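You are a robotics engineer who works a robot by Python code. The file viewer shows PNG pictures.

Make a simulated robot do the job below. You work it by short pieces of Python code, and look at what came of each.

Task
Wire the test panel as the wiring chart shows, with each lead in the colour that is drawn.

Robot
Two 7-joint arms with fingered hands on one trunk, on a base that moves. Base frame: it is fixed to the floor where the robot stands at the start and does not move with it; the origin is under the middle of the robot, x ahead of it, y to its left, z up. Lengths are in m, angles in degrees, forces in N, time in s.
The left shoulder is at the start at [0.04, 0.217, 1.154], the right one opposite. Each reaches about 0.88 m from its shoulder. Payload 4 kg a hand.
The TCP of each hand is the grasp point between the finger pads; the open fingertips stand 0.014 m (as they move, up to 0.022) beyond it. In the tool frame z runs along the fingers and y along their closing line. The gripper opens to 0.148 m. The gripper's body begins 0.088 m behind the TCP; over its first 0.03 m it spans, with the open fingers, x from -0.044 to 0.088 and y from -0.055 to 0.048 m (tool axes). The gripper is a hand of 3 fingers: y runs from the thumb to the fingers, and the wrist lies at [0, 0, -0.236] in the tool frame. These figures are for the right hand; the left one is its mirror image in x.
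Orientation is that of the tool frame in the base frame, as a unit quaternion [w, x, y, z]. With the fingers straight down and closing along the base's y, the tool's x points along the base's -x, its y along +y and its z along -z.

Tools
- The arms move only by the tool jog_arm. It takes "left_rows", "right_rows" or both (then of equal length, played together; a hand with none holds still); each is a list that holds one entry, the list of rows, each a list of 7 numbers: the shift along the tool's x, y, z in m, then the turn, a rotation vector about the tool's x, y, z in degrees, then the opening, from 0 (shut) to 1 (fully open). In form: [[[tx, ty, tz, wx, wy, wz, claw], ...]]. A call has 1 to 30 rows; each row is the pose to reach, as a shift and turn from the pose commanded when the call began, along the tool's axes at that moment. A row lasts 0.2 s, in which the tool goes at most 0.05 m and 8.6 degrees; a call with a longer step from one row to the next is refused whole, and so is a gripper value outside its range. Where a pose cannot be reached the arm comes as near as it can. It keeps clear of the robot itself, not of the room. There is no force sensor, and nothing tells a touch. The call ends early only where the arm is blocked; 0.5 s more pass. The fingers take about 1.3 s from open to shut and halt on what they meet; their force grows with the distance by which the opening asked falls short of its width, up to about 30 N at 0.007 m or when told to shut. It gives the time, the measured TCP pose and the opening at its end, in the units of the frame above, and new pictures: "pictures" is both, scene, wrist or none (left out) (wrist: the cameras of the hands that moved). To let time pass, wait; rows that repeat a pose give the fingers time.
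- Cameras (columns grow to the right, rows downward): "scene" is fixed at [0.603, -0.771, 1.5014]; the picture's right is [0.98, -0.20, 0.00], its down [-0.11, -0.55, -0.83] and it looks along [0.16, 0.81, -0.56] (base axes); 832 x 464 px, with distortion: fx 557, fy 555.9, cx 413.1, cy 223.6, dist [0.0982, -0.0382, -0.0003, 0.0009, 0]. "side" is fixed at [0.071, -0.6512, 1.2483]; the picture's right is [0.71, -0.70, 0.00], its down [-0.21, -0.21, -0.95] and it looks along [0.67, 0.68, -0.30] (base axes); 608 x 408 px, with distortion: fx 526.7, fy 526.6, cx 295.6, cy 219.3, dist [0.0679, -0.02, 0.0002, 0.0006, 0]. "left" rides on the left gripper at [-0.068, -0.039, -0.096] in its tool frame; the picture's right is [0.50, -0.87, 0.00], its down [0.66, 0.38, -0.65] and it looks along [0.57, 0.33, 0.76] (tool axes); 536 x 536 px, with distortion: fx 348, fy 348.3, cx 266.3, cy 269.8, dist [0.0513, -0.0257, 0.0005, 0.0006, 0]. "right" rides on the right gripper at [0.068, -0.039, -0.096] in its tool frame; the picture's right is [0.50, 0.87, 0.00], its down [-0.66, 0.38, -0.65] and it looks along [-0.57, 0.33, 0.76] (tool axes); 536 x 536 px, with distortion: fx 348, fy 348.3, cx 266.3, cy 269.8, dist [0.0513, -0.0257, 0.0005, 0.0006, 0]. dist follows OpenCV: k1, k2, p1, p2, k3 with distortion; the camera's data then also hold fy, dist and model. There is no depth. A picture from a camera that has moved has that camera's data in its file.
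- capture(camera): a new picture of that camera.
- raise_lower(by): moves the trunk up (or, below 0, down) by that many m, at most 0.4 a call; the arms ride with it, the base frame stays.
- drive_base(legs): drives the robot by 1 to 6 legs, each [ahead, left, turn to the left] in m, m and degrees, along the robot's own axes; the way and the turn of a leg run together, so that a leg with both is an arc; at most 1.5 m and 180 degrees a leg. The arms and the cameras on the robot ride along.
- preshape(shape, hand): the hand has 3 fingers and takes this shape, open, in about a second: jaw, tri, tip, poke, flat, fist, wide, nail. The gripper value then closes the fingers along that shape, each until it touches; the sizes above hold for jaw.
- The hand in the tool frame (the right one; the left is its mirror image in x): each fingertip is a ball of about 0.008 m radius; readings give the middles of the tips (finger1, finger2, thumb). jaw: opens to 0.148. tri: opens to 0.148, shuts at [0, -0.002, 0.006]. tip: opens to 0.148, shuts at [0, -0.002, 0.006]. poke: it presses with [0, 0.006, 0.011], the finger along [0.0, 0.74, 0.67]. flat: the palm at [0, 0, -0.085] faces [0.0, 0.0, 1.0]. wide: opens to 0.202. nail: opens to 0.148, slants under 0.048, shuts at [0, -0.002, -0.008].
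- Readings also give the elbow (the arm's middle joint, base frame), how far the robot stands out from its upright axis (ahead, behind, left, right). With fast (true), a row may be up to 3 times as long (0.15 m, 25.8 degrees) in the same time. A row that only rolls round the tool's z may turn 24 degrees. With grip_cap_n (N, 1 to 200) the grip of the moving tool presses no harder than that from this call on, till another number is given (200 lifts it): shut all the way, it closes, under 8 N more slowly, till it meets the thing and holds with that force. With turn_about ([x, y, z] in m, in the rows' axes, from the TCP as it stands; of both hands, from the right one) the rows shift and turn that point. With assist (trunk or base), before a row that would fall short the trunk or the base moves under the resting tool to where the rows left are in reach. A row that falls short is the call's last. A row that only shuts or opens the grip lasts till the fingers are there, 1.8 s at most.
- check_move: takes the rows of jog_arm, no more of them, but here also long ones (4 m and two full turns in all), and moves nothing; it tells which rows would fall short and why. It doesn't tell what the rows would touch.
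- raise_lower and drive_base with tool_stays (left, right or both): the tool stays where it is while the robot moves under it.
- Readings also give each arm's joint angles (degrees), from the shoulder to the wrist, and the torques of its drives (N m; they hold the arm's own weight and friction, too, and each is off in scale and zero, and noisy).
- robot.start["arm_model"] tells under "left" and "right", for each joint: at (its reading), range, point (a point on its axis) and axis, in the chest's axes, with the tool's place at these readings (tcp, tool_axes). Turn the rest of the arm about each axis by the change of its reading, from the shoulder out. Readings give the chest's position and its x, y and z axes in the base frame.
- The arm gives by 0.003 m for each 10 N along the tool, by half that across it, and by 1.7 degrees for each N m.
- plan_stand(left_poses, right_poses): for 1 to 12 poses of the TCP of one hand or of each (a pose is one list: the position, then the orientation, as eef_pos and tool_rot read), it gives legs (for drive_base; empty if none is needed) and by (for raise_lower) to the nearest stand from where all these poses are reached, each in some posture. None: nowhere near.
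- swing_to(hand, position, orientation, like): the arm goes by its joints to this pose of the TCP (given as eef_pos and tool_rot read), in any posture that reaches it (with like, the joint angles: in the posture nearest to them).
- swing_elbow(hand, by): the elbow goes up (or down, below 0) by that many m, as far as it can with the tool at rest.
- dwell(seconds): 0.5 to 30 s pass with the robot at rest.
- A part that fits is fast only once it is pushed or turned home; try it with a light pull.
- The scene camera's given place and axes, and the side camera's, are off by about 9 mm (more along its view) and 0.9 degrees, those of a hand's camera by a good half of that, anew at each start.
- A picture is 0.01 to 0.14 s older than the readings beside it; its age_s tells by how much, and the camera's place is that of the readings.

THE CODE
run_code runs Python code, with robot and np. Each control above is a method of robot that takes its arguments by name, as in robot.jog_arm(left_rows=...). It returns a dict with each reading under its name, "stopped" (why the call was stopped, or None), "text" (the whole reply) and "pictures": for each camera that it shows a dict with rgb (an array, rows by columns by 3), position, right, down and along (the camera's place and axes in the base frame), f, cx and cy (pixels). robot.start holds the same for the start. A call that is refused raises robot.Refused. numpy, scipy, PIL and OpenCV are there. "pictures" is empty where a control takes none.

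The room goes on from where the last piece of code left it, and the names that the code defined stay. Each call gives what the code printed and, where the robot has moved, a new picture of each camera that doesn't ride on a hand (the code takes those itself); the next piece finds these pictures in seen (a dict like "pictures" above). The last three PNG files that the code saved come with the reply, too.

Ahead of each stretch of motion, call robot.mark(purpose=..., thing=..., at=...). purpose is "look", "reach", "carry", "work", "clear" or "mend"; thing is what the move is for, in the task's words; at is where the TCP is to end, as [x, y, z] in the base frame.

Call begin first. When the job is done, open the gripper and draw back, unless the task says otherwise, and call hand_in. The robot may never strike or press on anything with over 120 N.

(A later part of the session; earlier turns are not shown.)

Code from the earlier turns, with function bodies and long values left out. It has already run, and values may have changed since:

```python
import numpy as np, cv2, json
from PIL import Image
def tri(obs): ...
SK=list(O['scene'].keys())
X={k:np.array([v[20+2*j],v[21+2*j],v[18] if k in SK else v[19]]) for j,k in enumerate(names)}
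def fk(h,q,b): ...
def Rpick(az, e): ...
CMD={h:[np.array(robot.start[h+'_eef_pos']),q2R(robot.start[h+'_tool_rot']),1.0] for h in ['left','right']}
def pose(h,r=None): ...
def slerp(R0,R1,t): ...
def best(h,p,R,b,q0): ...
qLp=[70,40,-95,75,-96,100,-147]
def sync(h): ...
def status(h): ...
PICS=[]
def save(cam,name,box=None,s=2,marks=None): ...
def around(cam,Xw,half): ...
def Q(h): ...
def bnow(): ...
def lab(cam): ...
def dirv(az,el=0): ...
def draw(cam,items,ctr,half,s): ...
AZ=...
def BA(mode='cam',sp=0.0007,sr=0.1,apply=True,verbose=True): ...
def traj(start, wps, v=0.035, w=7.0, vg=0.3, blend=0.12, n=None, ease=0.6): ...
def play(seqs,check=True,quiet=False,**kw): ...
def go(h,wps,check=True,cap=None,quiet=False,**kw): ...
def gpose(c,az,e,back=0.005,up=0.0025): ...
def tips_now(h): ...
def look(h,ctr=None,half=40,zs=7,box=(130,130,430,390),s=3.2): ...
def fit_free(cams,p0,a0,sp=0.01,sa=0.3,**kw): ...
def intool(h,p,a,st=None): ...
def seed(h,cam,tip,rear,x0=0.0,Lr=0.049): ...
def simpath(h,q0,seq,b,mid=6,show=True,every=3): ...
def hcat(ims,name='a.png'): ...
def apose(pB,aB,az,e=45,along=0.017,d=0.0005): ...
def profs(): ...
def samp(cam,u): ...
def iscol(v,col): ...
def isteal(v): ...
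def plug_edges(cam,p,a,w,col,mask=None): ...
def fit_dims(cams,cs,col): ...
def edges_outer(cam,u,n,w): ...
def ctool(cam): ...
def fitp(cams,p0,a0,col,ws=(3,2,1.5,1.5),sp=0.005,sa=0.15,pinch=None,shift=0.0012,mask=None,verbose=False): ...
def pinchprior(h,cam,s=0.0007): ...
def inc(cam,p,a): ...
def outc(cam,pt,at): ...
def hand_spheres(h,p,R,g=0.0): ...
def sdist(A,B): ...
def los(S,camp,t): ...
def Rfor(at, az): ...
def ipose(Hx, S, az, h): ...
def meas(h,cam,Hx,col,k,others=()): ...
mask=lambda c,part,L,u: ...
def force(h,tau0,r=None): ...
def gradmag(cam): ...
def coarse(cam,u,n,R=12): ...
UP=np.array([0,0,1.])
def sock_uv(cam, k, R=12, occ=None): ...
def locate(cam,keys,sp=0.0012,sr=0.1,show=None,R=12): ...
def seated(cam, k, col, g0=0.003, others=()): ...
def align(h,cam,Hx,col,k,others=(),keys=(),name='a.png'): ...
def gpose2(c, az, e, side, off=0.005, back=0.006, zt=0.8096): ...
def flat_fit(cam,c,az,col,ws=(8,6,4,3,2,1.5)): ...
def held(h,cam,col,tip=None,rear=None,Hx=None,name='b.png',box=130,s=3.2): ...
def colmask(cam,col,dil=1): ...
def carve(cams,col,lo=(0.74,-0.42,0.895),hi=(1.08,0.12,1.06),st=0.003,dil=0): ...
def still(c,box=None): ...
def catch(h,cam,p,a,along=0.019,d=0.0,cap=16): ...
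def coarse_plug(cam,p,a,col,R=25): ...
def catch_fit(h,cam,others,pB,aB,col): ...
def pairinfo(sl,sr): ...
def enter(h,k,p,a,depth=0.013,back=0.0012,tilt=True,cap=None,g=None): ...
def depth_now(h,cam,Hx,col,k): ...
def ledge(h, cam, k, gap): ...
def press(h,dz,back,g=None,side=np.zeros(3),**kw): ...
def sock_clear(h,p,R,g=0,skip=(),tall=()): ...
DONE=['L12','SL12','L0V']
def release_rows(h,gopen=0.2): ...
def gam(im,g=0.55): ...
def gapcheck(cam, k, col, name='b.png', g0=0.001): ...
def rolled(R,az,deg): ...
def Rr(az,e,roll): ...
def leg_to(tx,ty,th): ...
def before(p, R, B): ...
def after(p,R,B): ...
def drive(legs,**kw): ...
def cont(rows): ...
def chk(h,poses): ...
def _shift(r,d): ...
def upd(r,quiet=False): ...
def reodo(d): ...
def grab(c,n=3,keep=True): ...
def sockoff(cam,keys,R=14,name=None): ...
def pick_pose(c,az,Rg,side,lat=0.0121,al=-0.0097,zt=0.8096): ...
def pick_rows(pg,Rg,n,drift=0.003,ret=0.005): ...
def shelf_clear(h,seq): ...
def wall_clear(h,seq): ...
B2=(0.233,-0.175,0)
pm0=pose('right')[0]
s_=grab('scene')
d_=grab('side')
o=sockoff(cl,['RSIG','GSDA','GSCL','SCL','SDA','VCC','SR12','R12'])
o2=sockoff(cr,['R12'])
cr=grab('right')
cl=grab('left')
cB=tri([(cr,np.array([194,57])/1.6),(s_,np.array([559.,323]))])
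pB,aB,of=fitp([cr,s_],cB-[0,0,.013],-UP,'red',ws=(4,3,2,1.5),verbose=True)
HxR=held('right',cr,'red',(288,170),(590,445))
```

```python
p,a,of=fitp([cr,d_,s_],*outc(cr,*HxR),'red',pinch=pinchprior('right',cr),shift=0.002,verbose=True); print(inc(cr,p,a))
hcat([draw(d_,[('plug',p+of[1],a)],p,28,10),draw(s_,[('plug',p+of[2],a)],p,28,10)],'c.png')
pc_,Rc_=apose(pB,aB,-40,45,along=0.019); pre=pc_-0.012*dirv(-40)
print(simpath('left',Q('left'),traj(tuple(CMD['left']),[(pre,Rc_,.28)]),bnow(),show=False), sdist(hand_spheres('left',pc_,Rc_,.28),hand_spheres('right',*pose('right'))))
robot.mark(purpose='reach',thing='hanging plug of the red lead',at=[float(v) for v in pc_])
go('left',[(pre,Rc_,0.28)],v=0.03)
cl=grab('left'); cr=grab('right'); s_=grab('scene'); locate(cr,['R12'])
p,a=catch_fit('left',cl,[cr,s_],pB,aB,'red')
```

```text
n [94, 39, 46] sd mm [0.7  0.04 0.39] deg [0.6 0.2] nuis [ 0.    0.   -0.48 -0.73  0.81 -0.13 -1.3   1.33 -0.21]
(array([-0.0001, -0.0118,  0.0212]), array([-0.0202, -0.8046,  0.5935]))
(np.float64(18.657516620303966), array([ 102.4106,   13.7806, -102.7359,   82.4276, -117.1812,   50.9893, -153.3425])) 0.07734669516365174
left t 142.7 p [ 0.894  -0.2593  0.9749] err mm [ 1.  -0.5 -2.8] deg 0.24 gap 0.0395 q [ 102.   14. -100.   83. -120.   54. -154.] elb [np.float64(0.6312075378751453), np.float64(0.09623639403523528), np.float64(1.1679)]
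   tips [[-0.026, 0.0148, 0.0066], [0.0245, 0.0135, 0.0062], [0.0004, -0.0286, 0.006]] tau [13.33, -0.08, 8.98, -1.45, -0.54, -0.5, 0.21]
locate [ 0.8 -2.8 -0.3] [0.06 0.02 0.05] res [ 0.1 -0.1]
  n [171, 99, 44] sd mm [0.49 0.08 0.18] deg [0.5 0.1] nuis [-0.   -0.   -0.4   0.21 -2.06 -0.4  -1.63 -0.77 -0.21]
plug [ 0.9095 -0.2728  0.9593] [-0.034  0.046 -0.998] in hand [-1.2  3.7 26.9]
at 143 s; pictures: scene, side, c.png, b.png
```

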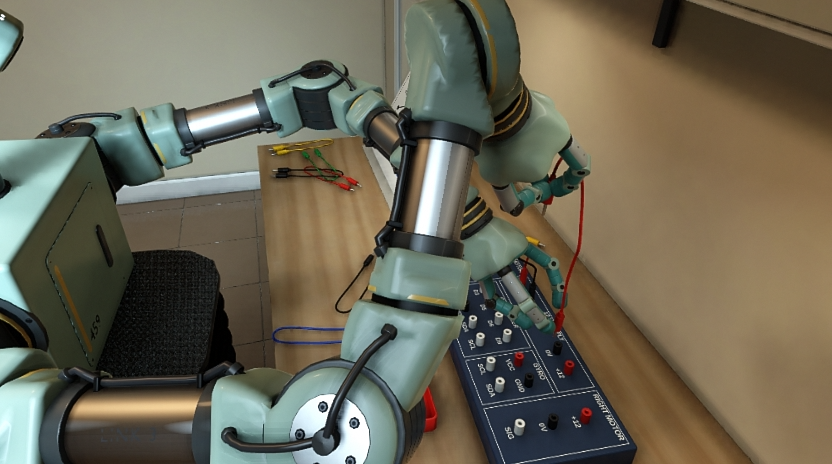

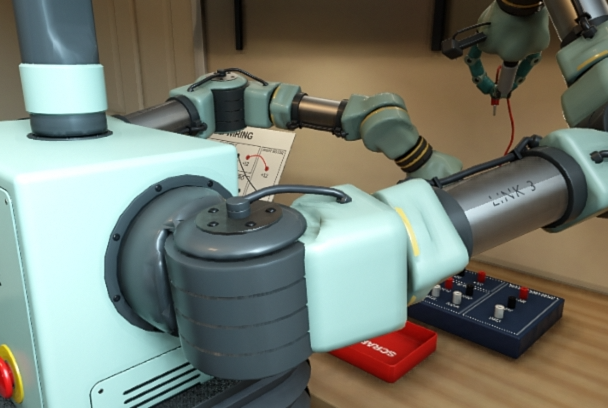

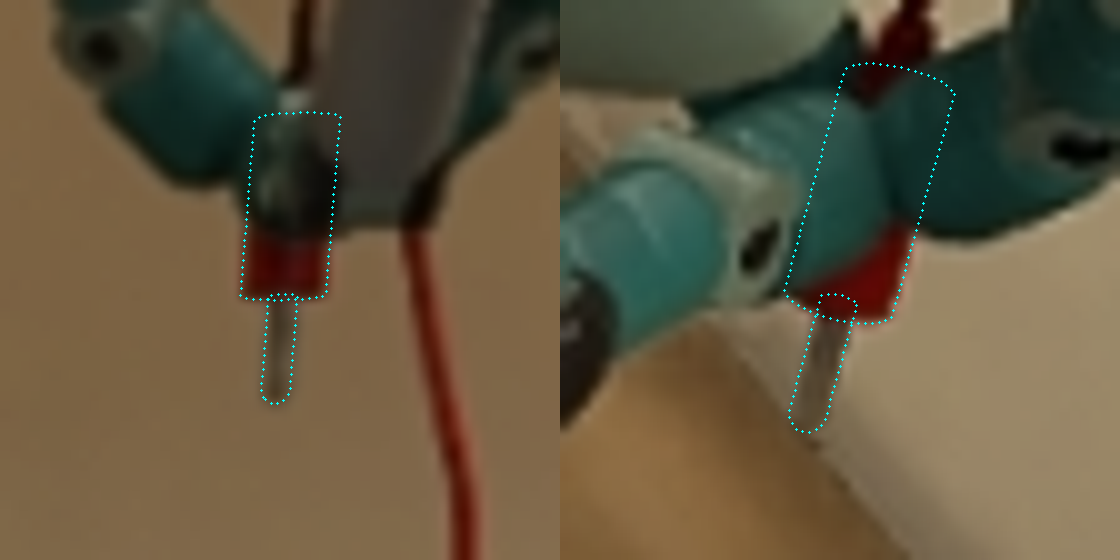

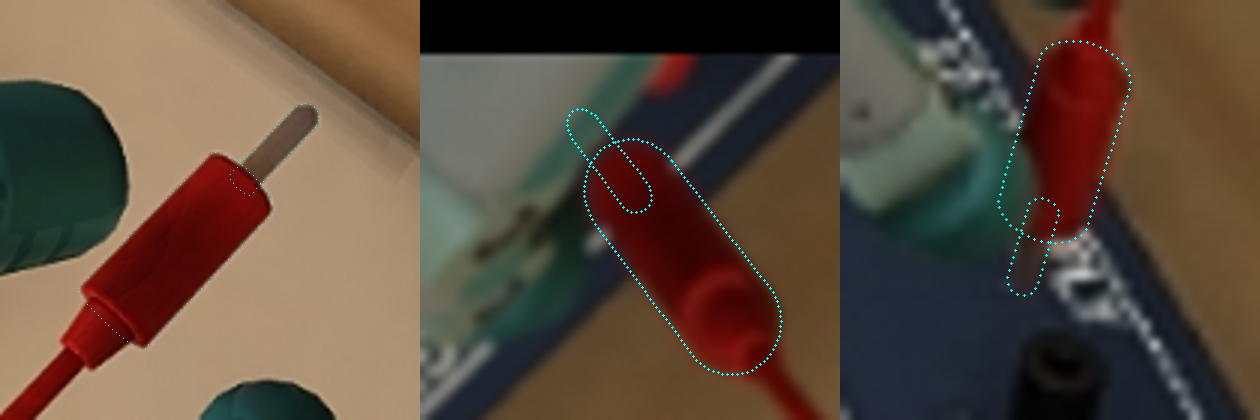

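```python
HxR=inc(PICS[cr.id],*fitp([cr],*outc(cr,*HxR),'red',pinch=pinchprior('right',cr))[:2]); print(HxR)
catch('left',cl,p,a,d=-0.002)
cl,s_,d_=look('left'); HxL=held('left',cl,'red',Hx=inc(cl,p,a))
```

```text
(array([-0.0002, -0.0117,  0.0215]), array([-0.0092, -0.8159,  0.5781]))
move [ 11.  -11.2   2. ]
left t 146.4 p [ 0.9041 -0.2696  0.9788] err mm [ 0.2  0.3 -0.8] deg 0.22 gap 0.0163 q [ 101.   12. -100.   79. -118.   53. -157.] elb [np.float64(0.6329075378751453), np.float64(0.07773639403523527), np.float64(1.1687)]
   tips [[-0.0112, 0.004, 0.003], [0.0112, 0.0043, 0.003], [-0.0004, -0.0083, 0.0023]] tau [13.47, 0.34, 8.51, -1.16, -0.33, -0.45, 0.12]
world [ 0.9115 -0.2729  0.9565] [ 0.05  -0.056 -0.997] | in hand [ 0.3 -9.7 20.5] [-0.011 -0.651  0.759] theta 41 pinch above shoulder 22.3 axis beyond tips 0.9
at 146 s; pictures: scene, side, a.png, b.png
```

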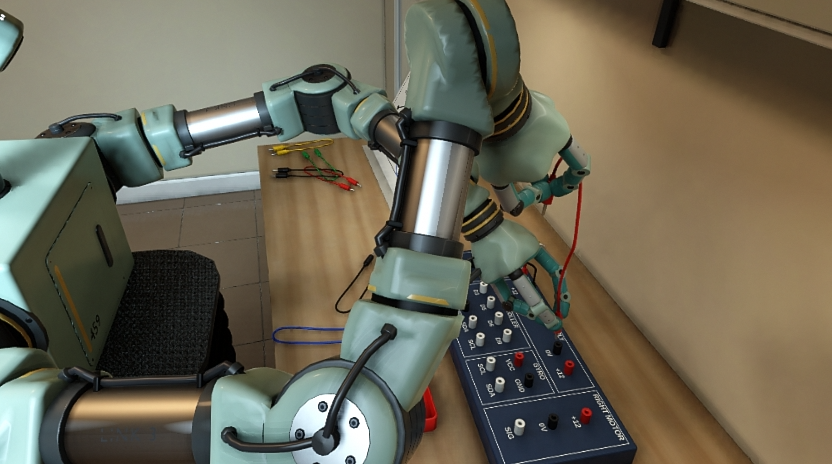

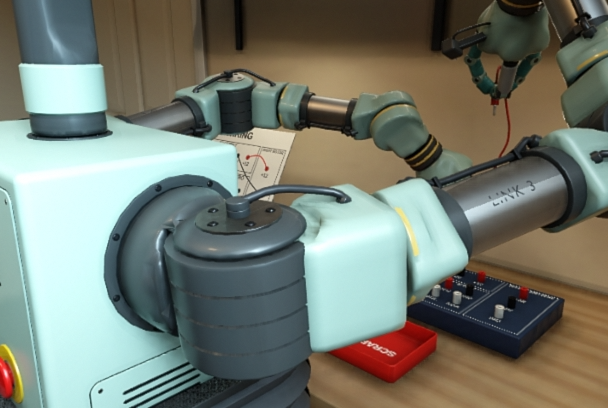

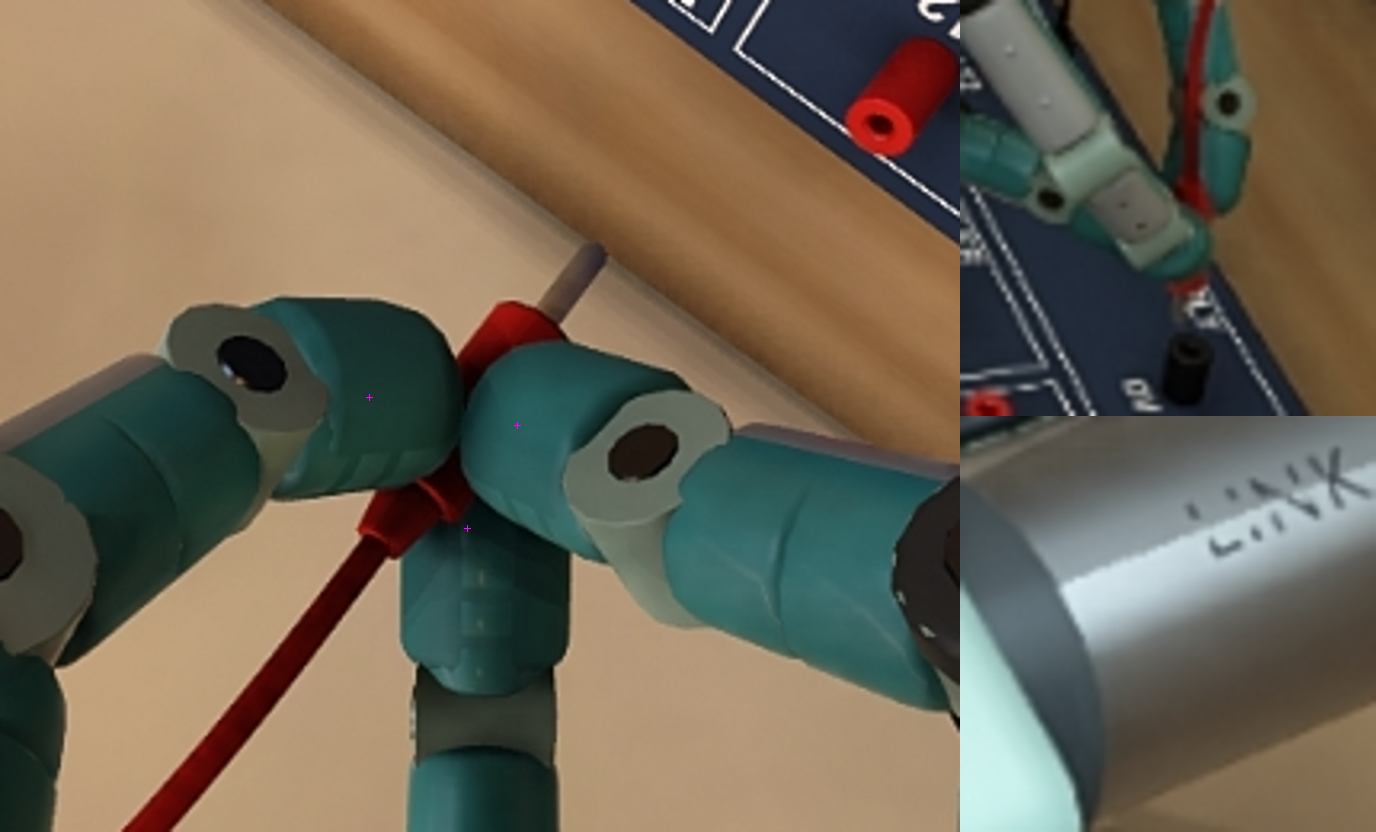

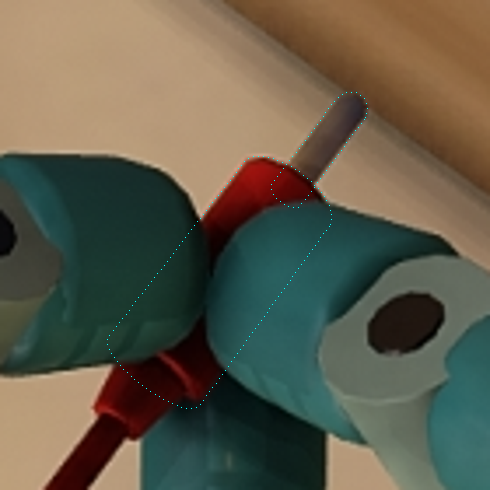

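```python
b=bnow()
for az in (30,40,50,60):
    p_,R_=ipose(HxR,X['R12'],az,-0.018); m,q=simpath('right',Q('right'),traj(tuple(CMD['right']),[(p_,R_,0)]),b,show=False); print(az,round(m),q.round(),sock_clear('right',p_,R_,0,['R12'],DONE+['SR12']),fk('right',q,b)[2][3].round(2))
for az in (-25,-30,-35,-40):
    p_,R_=ipose(HxL,X['SR12'],az,-0.018); m,q=simpath('left',Q('left'),traj(tuple(CMD['left']),[(p_,R_,0)]),b,show=False); print(az,round(m),q.round(),sock_clear('left',p_,R_,0,['SR12'],DONE))
pl,Rl=ipose(HxL,X['SR12'],-35,0.014); pr,Rr_=ipose(HxR,X['R12']+[-0.005,-0.045,0],42,0.12)
sl=traj(tuple(CMD['left']),[(pl+[-0.004,0,0.025],Rl,CMD['left'][2]),(pl,Rl,CMD['left'][2])],n=11); sr=traj(tuple(CMD['right']),[(np.array([0.89,-0.36,1.11]),slerp(CMD['right'][1],Rr_,.5),0),(pr,Rr_,0)],n=11)
pairinfo(sl,sr); print(len(sl),len(sr),pl,pr)
S=hand_spheres('right',pr,Rr_); print('los scene',los(S,s_.p,X['SR12']+[0,0,.015]),'side',los(S,d_.p,X['SR12']))
```

```text
30 39 [ 48.  26. -30.  90.  67. -77.  23.] ([(0.0072, 'R0V'), (0.031, 'RSIG')], 0.0126) [ 0.54 -0.55  0.9 ]
40 39 [ 49.  24. -25.  83.  79. -79.   6.] ([(0.0141, 'R0V'), (0.0377, 'RSIG')], 0.0126) [ 0.54 -0.54  0.9 ]
50 39 [ 51.  22. -21.  74.  90. -85.  -9.] ([(0.0201, 'R0V'), (0.0445, 'RSIG')], 0.0126) [ 0.56 -0.53  0.91]
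60 39 [ 56.  20. -18.  62.  99. -93. -22.] ([(0.0252, 'R0V'), (0.0554, 'RSIG')], 0.0126) [ 0.57 -0.52  0.93]
-25 18 [  94.    4. -108.   64. -123.   52. -146.] ([(0.0085, 'VCC'), (0.022, 'SR0V')], 0.0188)
-30 16 [  93.    6. -106.   63. -118.   49. -154.] ([(0.0095, 'VCC'), (0.0203, 'SR0V')], 0.0188)
-35 8 [  92.    7. -105.   62. -112.   47. -164.] ([(0.0115, 'VCC'), (0.0185, 'SR0V')], 0.0188)
-40 -1 [  98.    5. -120.   61.  -90.   35. -170.] ([(0.0146, 'VCC'), (0.0165, 'SR0V')], 0.0188)
hand gap 0.075 span [0.22, 0.21, 0.2, 0.19, 0.18, 0.18]
11 11 [ 0.9496 -0.2474  0.9118] [ 0.9283 -0.3856  1.018 ]
los scene -0.03579972498628424 side 0.09710129788748331
at 146 s; pictures: none, as the robot has not moved
```

```python
gL=CMD['left'][2]
pl,Rl=ipose(HxL,X['SR12'],-29,0.014); pr,Rr_=ipose(HxR,X['R12']+[-0.005,-0.04,0],42,0.11)
sl=traj(tuple(CMD['left']),[(pl+[-0.004,0,0.025],Rl,gL),(pl,Rl,gL)],n=11); sr=traj(tuple(CMD['right']),[(np.array([0.89,-0.355,1.10]),slerp(CMD['right'][1],Rr_,.5),0),(pr,Rr_,0)],n=11)
pairinfo(sl,sr)
robot.mark(purpose='carry',thing='red lead to 12 V supply +12 (right pair)',at=[float(v) for v in pl])
play({'left':sl,'right':sr})
cl,s_,d_=look('left'); cr=grab('right')
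p,a,HxL=align('left',cl,HxL,'red','SR12',name='b.png'); save(cr,'c.png',s=1.6)
```

```text
hand gap 0.074 span [0.22, 0.21, 0.19, 0.18, 0.17, 0.17]
left t 149.3 p [ 0.9497 -0.2473  0.909 ] err mm [ 0.4  0.6 -2.8] deg 0.08 gap 0.0156 q [  96.    6. -104.   66. -119.   54. -154.] elb [np.float64(0.6396075378751452), np.float64(0.04443639403523528), np.float64(1.1348)]
   tips [[-0.0112, 0.004, 0.003], [0.0112, 0.0043, 0.003], [-0.0004, -0.0083, 0.0023]] tau [14.1, -0.1, 7.59, -1.21, -0.41, -0.42, 0.08]
right t 149.3 p [ 0.9287 -0.3796  1.0069] err mm [ 0.4  1.  -1.1] deg 0.3 gap 0.0184 q [  61.   26.  -17.   84.   92. -100.   15.] elb [np.float64(0.5724075378751453), np.float64(-0.5505636059647647), np.float64(0.9618)]
   tips [[0.0098, 0.0025, 0.0021], [-0.0097, 0.0016, 0.0021], [-0.0006, -0.0056, -0.0006]] tau [19.01, 2.03, 5.87, 1.57, 0.1, 0.58, 0.03]
locate [0.4 0.4 0. ] [-0.01  0.01  0.  ] res [0. 0.]
own  tip [ 0.7  2.6 12.4] axis [ 0.001  0.003 -1.   ]
in hand [ 0.2 -9.1 20.4] [-0.01  -0.651  0.759] theta 41 moved [-0.1  0.6 -0. ] turned 0.1
at 149 s; pictures: scene, side, a.png, b.png, c.png
```

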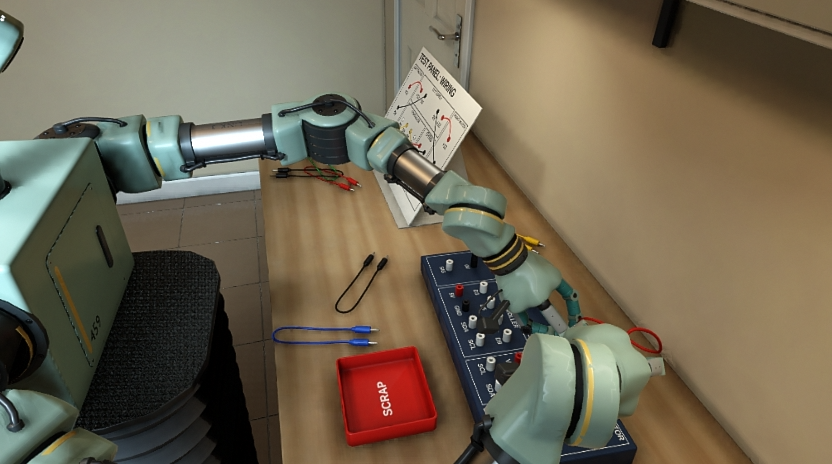

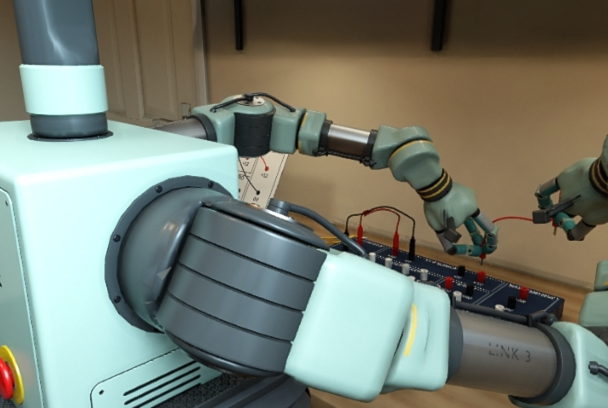

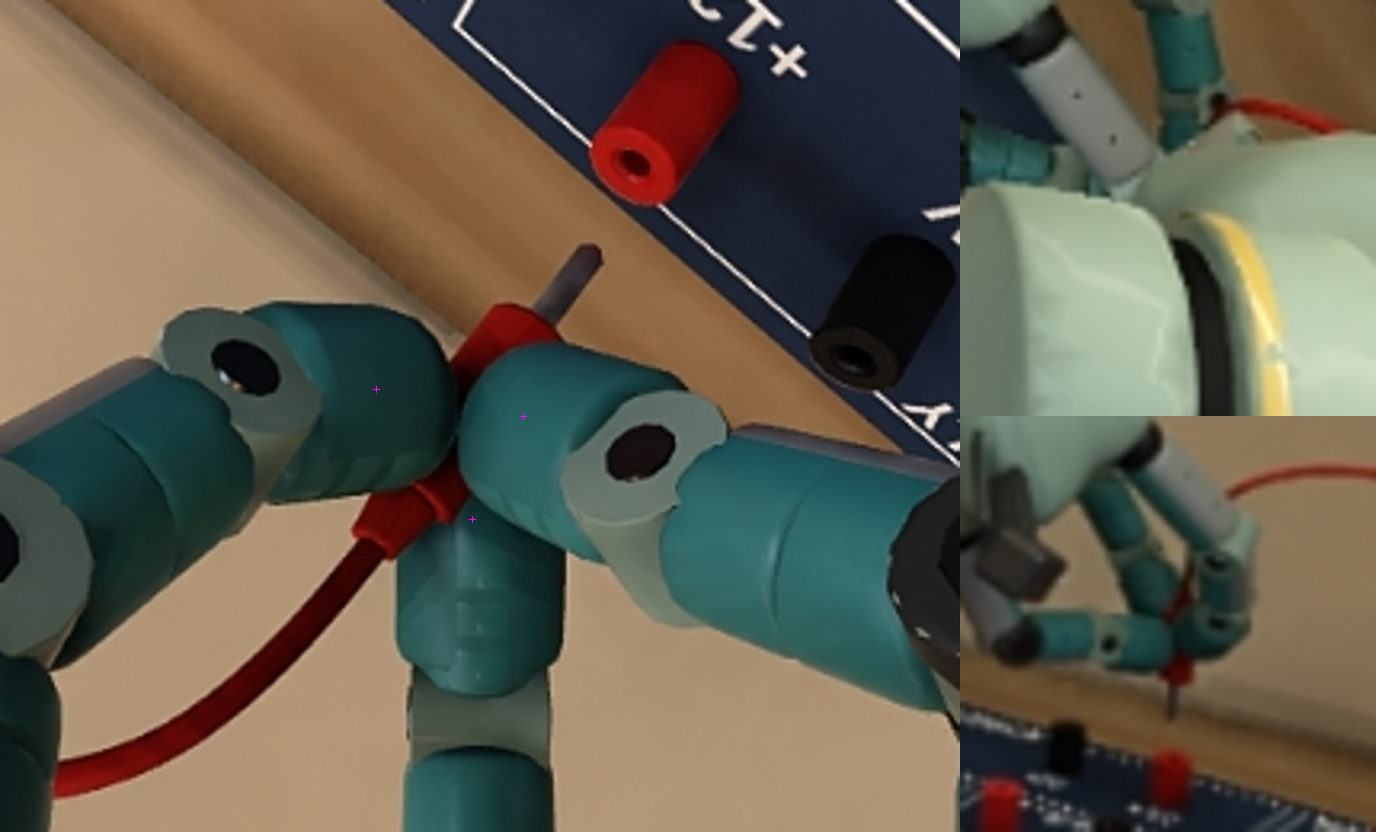

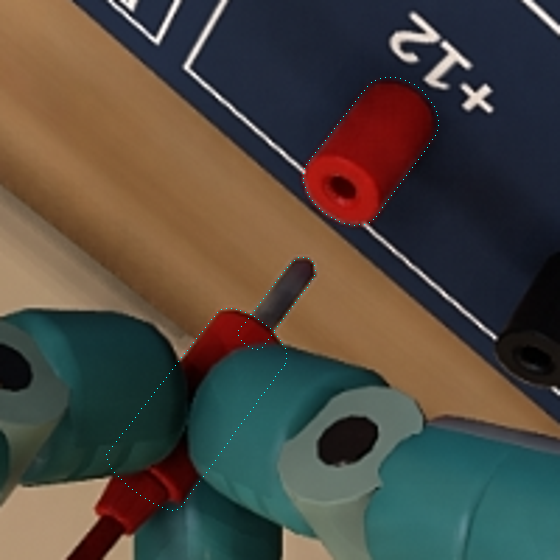

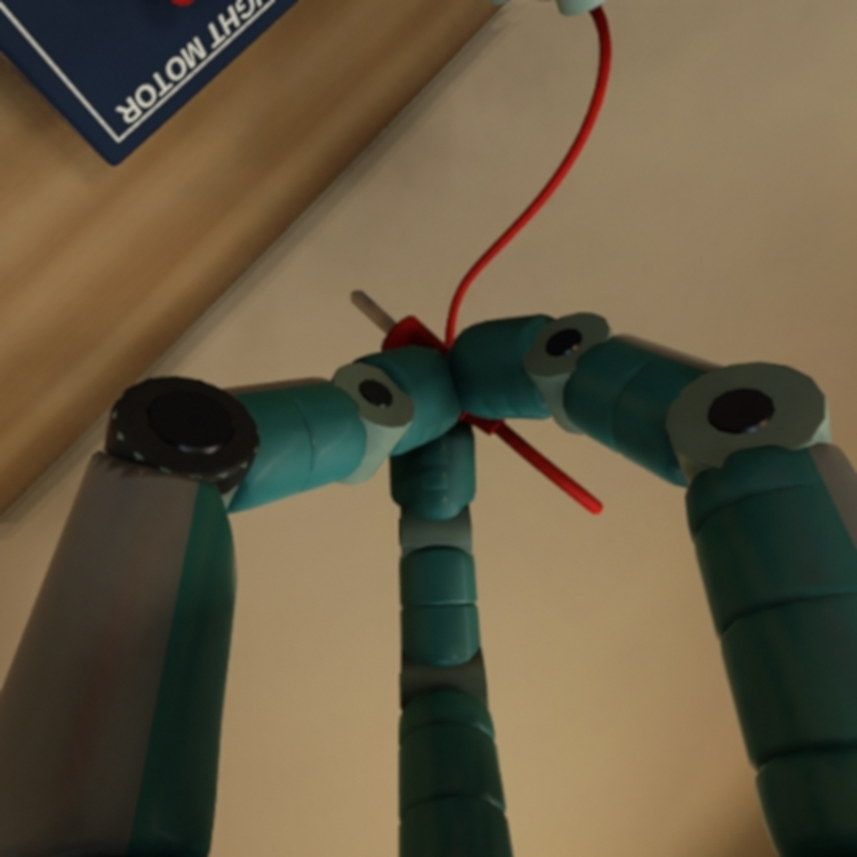

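```python
locate(d_,['SR12'],sp=0.0008,sr=0.02,R=3)
p,a,HxL=align('left',cl,HxL,'red','SR12',others=(d_,),name='b.png')
robot.mark(purpose='work',thing='red plug into 12 V supply +12 (right pair)',at=[float(v) for v in CMD['left'][0]-[0,0,.03]])
enter('left','SR12',p,a,depth=0.013)
cl,s_,d_=look('left'); p,a,Hn=depth_now('left',cl,HxL,'red','SR12')
```

```text
locate [ 0.1  0.1 -0. ] [-0.  0.  0.] res [0. 0.]
locate [0.4 0.4 0. ] [-0.01  0.01  0.  ] res [0. 0.]
own  tip [ 0.7  2.6 12.4] axis [ 0.001  0.003 -1.   ]
  n [98, 28] sd mm [0.56 0.09 0.3 ] deg [0.8 0.2] nuis [-0.   -0.   -0.36 -0.11 -0.12 -0.36]
all  tip [ 0.6  2.6 12.5] axis [ 0.002  0.003 -1.   ]
in hand [ 0.1 -9.2 20.3] [-0.009 -0.651  0.759] theta 41 moved [-0.1 -0.  -0.1] turned 0.1
left t 151.4 p [ 0.9497 -0.2504  0.8869] err mm [ 1.8 -0.7  0.6] deg 0.22 gap 0.0155 q [  94.    6. -105.   65. -121.   52. -152.] elb [np.float64(0.6405075378751452), np.float64(0.046736394035235274), np.float64(1.1199)]
   tips [[-0.0111, 0.0049, 0.0033], [0.0106, 0.0055, 0.0023], [0.0007, -0.0067, 0.0018]] tau [12.16, 0.26, 5.46, -0.27, 0.01, -0.14, 0.17]
force [0.4 0.1 3.6]
locate [ 2.2 -0.1 -0.1] [0.   0.02 0.  ] res [ 0.1 -0. ]
shoulder-sock [ 0.9 -0.1  5. ] axis [ 0.02   0.013 -1.   ] slid [ 0.4  1.  -0.2]
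at 151 s; pictures: scene, side, b.png, a.png
```

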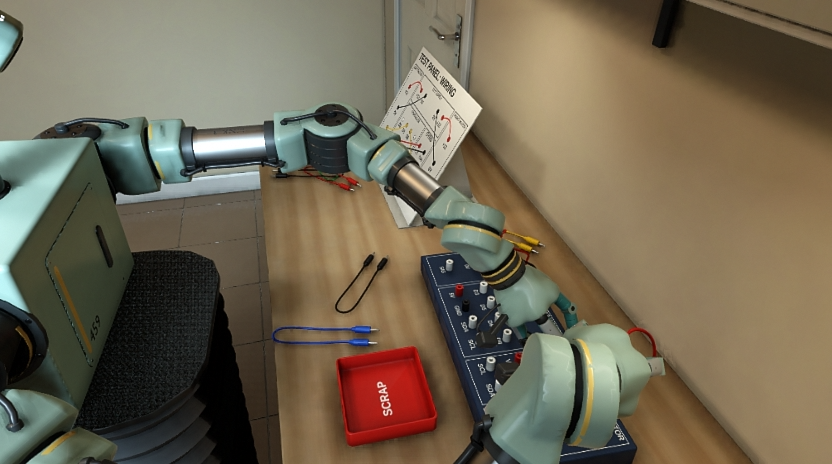

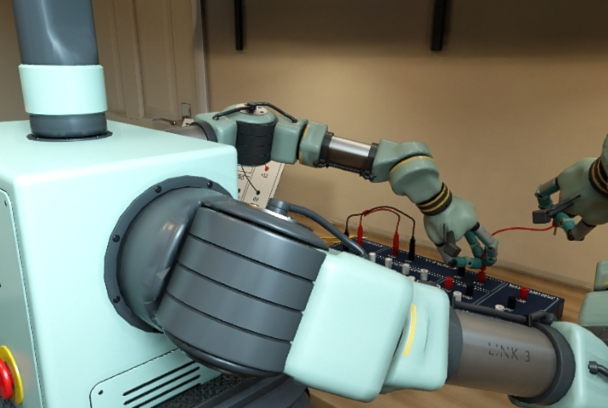

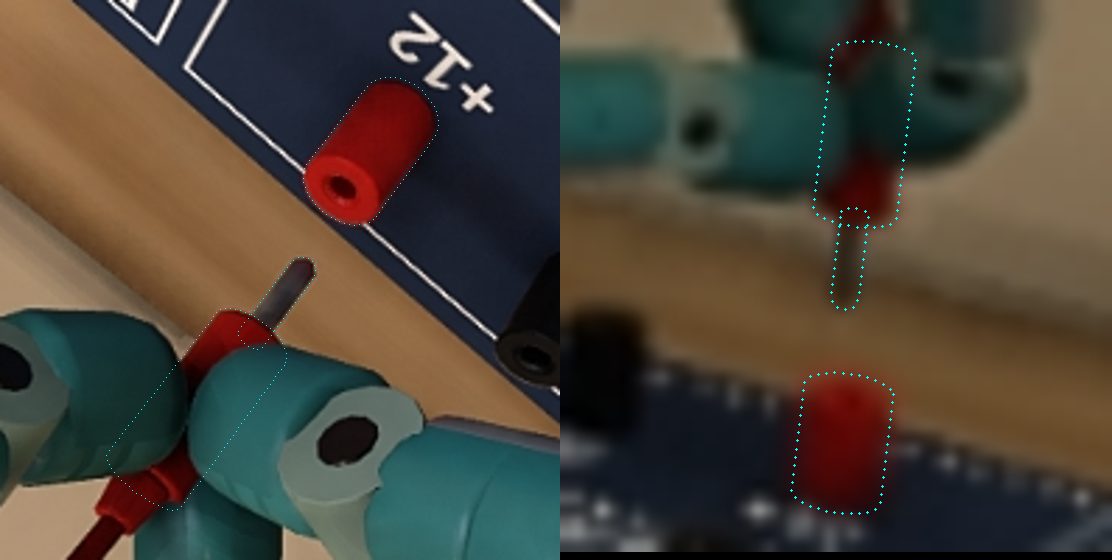

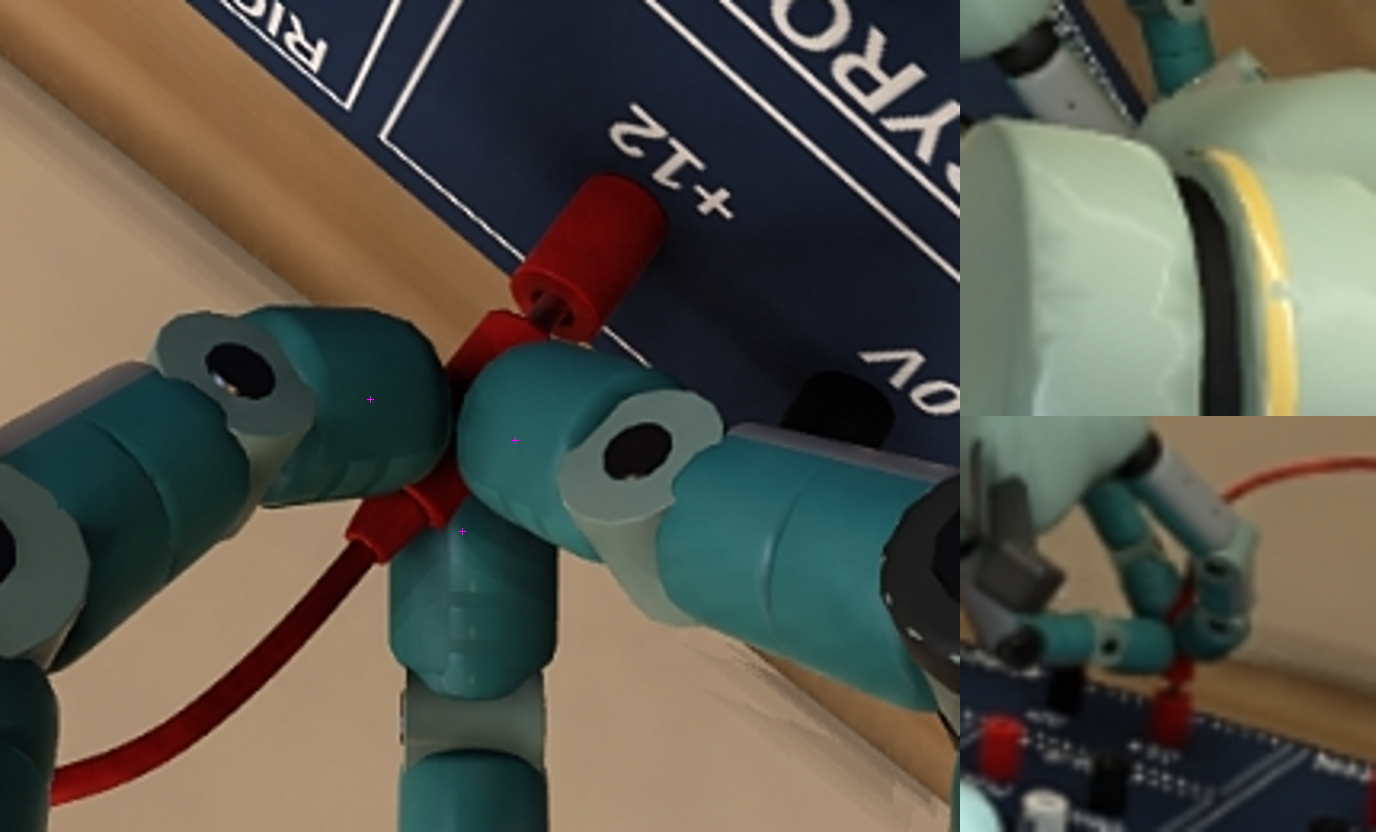

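```python
press('left',0.017,0.002,g=0.01,grip_cap_n=200)
cl,s_,d_=look('left'); p,a,Hn=depth_now('left',cl,HxL,'red','SR12')
```

```text
left t 153.1 p [ 0.9469 -0.2494  0.875 ] err mm [ 0.8 -0.7  5.7] deg 0.84 gap 0.0171 q [  93.    6. -105.   66. -123.   51. -150.] elb [np.float64(0.6401075378751453), np.float64(0.04233639403523527), np.float64(1.1125)]
   tips [[-0.0099, 0.0049, 0.0018], [0.0098, 0.0054, 0.0029], [0.0002, -0.0009, -0.0025]] tau [7.43, -0.76, 1.19, 0.93, 1.48, 0.82, 0.12]
force [ 4.5 -0.1 11.1]
locate [ 2.3  0.3 -0. ] [-0.    0.02  0.  ] res [0.1 0. ]
shoulder-sock [-2.9 -0.6 -8.2] axis [-0.002 -0.05  -0.999] slid [-2.3 -2.   1.2]
at 153 s; pictures: scene, side, a.png
```

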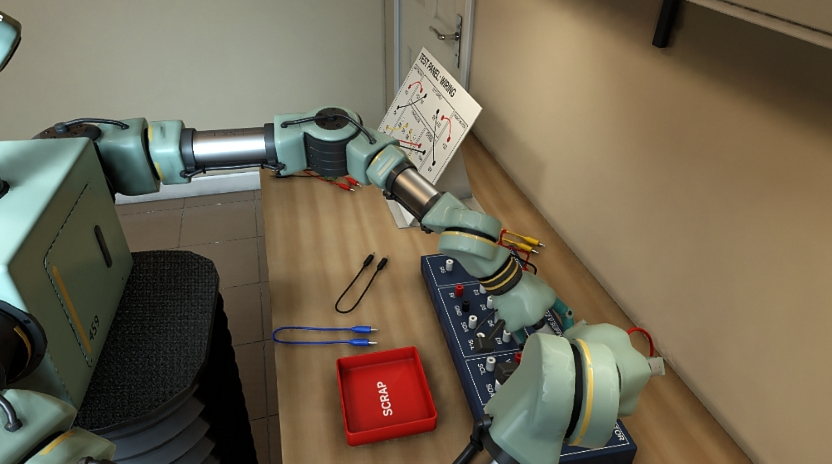

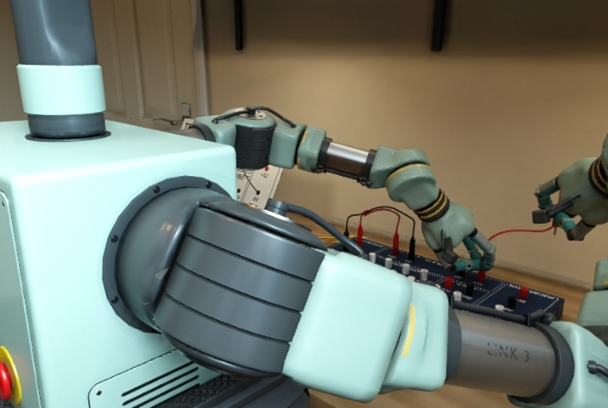

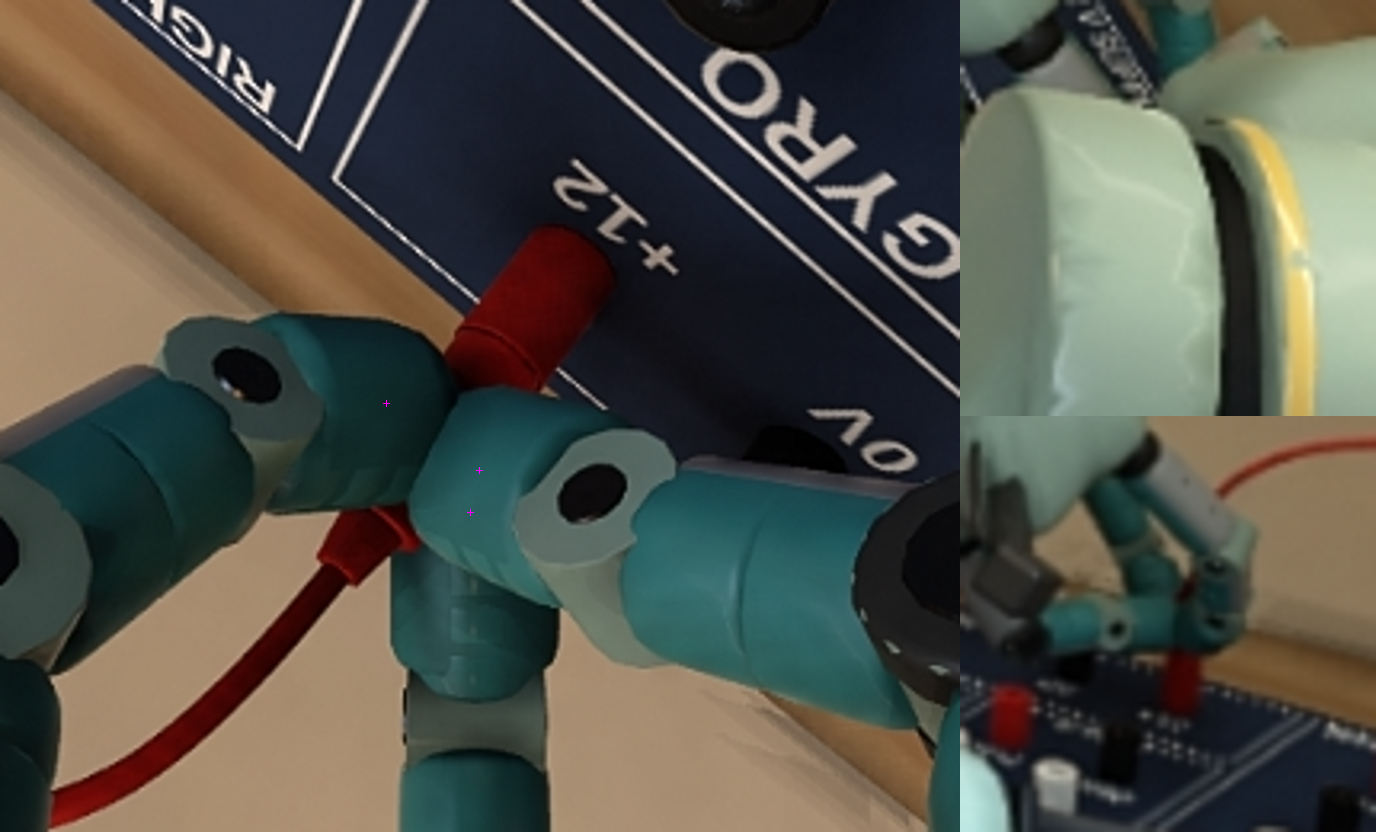

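```python
Image.fromarray(gam(save(cl,None,box=(240,180,350,290),s=8),.5)).save('a.png')
s_=grab('scene')
for k in ['K3a','K3b']:
    c,az=flat_fit(s_,X[k],AZ[k],'black',ws=(3,2,1.5,1.5)); print(k,X[k],c,az); X[k]=c; AZ[k]=az
b=list(bnow()); b[3]=1.155
for k in ['K3a','K3b']:
  for sk in (0,-12):
    Rg=Rpick(AZ[k]+sk,47); pg=pick_pose(X[k],AZ[k],Rg,1)[0]
    for h,seeds in [('left',[qLp,[100,30,-100,110,-120,56,30]]),('right',[[60,30,-40,80,100,-80,160],[60,30,-40,80,100,-80,-160]])]:
        print(k,sk,h,[(round(m),q.round().astype(int).tolist()) for m,q in [best(h,pg,Rg,b,q0) for q0 in seeds]])
```

```text
K3a [0.6983 0.1164 0.8062] [0.6988 0.1181 0.806 ] 57.773769061596965
K3b [0.7234 0.1007 0.8062] [0.7239 0.1019 0.806 ] 57.557778301049005
K3a 0 left [(-1, [105, 4, -145, 142, -153, 106, -170]), (3, [98, 28, -137, 122, -161, 110, 127])]
K3a 0 right [(-1, [21, -21, -36, 83, 41, -74, 170]), (12, [65, -11, -92, 81, 55, -65, -118])]
K3a -12 left [(-1, [113, -2, -145, 140, -141, 92, -170]), (-1, [103, 27, -145, 126, -162, 99, 128])]
K3a -12 right [(-1, [13, -21, -35, 87, 32, -66, 170]), (9, [61, -14, -89, 82, 49, -79, -103])]
K3b 0 left [(-1, [112, -1, -145, 133, -135, 89, -170]), (6, [98, 25, -136, 116, -158, 107, 125])]
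K3b 0 right [(-1, [24, -21, -33, 80, 43, -76, 170]), (14, [67, -9, -93, 80, 57, -61, -122])]
K3b -12 left [(-1, [110, -2, -145, 142, -152, 102, -170]), (2, [102, 24, -145, 122, -162, 97, 129])]
K3b -12 right [(-1, [17, -21, -32, 85, 34, -67, 170]), (11, [62, -12, -89, 81, 50, -75, -106])]
at 153 s; pictures: a.png
```

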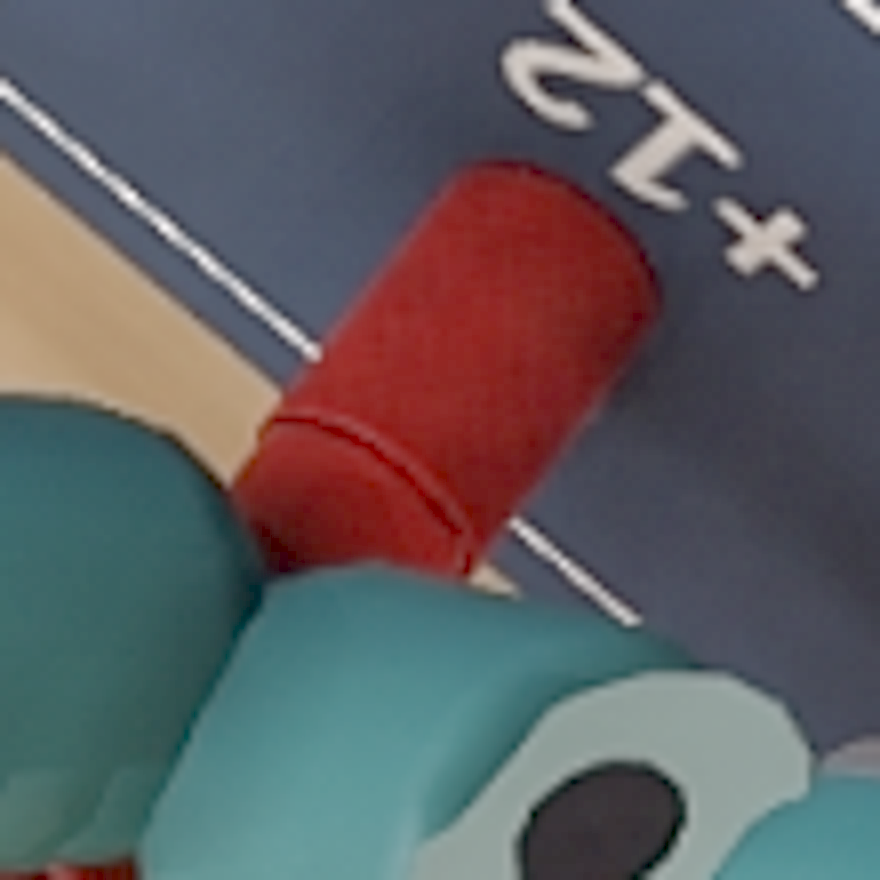

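```python
DONE.append('SR12')
rows,bk=release_rows('left'); p1,R1,g1=rows[-1]; rows+=[(p1+bk*0.012+[0,0,.010],R1,0.22),(p1+bk*0.028+[0,0,.022],R1,0.25),(p1+bk*0.04+[0,0,.03],R1,0.28)]
robot.mark(purpose='clear',thing='red plug in 12 V supply +12',at=[float(v) for v in rows[-1][0]+[0,0,.055]])
play({'left':rows},check=False); cl=grab('left')
pm0=pose('right')[0]; upd(robot.raise_lower(by=0.06,tool_stays='right')); sync('left'); print((pose('right')[0]-pm0)*1e3); status('right'); status('left')
cr=grab('right'); hcat([gam(save(cl,None,box=around(cl,X['SR12']+[0,0,.01],70),s=5),.55),gam(save(cr,None,box=(130,130,430,390),s=3.2),.7)],'a.png')
HxR=held('right',cr,'red',Hx=HxR)
```

```text
left t 155.1 p [ 0.9016 -0.2244  0.9143] err mm [ 0.2 -0.2 -1.7] deg 0.08 gap 0.0424 q [  99.   13. -106.   84. -128.   57. -141.] elb [np.float64(0.6337075378751452), np.float64(0.08913639403523528), np.float64(1.1517)]
   tips [[-0.0247, 0.0136, 0.0052], [0.0244, 0.0139, 0.0067], [-0.0001, -0.0282, 0.006]] tau [13.99, 0.85, 8.51, -0.96, -0.32, -0.3, 0.09]
[ 0.3  0.5 -0.7]
right t 156.7 p [ 0.9291 -0.3791  1.0062] err mm [ 0.8  1.5 -1.8] deg 0.3 gap 0.0184 q [ 54.  25. -15.  84.  88. -96.   9.] elb [np.float64(0.5583075378751453), np.float64(-0.5454636059647646), np.float64(0.9847)]
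   tips [[0.0098, 0.0025, 0.0021], [-0.0097, 0.0016, 0.0021], [-0.0006, -0.0056, -0.0006]] tau [19.34, 2.78, 5.2, 2.42, 0.36, 0.52, 0.17]
left t 156.7 p [ 0.901  -0.2249  0.9731] err mm [0. 0. 0.] deg 0.0 gap 0.0428 q [  99.   14. -105.   84. -128.   58. -142.] elb [np.float64(0.6321075378751453), np.float64(0.09293639403523528), np.float64(1.2056)]
   tips [[-0.0251, 0.0142, 0.0048], [0.0244, 0.0139, 0.0067], [-0.0006, -0.0285, 0.0066]] tau [13.76, -0.02, 8.68, -0.67, -0.36, -0.32, 0.09]
world [ 0.9355 -0.3716  0.9831] [ 0.002  0.006 -1.   ] | in hand [  0.  -11.7  21.3] [-0.01  -0.813  0.582] theta 54 pinch above shoulder 22.4 axis beyond tips 7.6
at 157 s; pictures: scene, side, a.png, b.png
```

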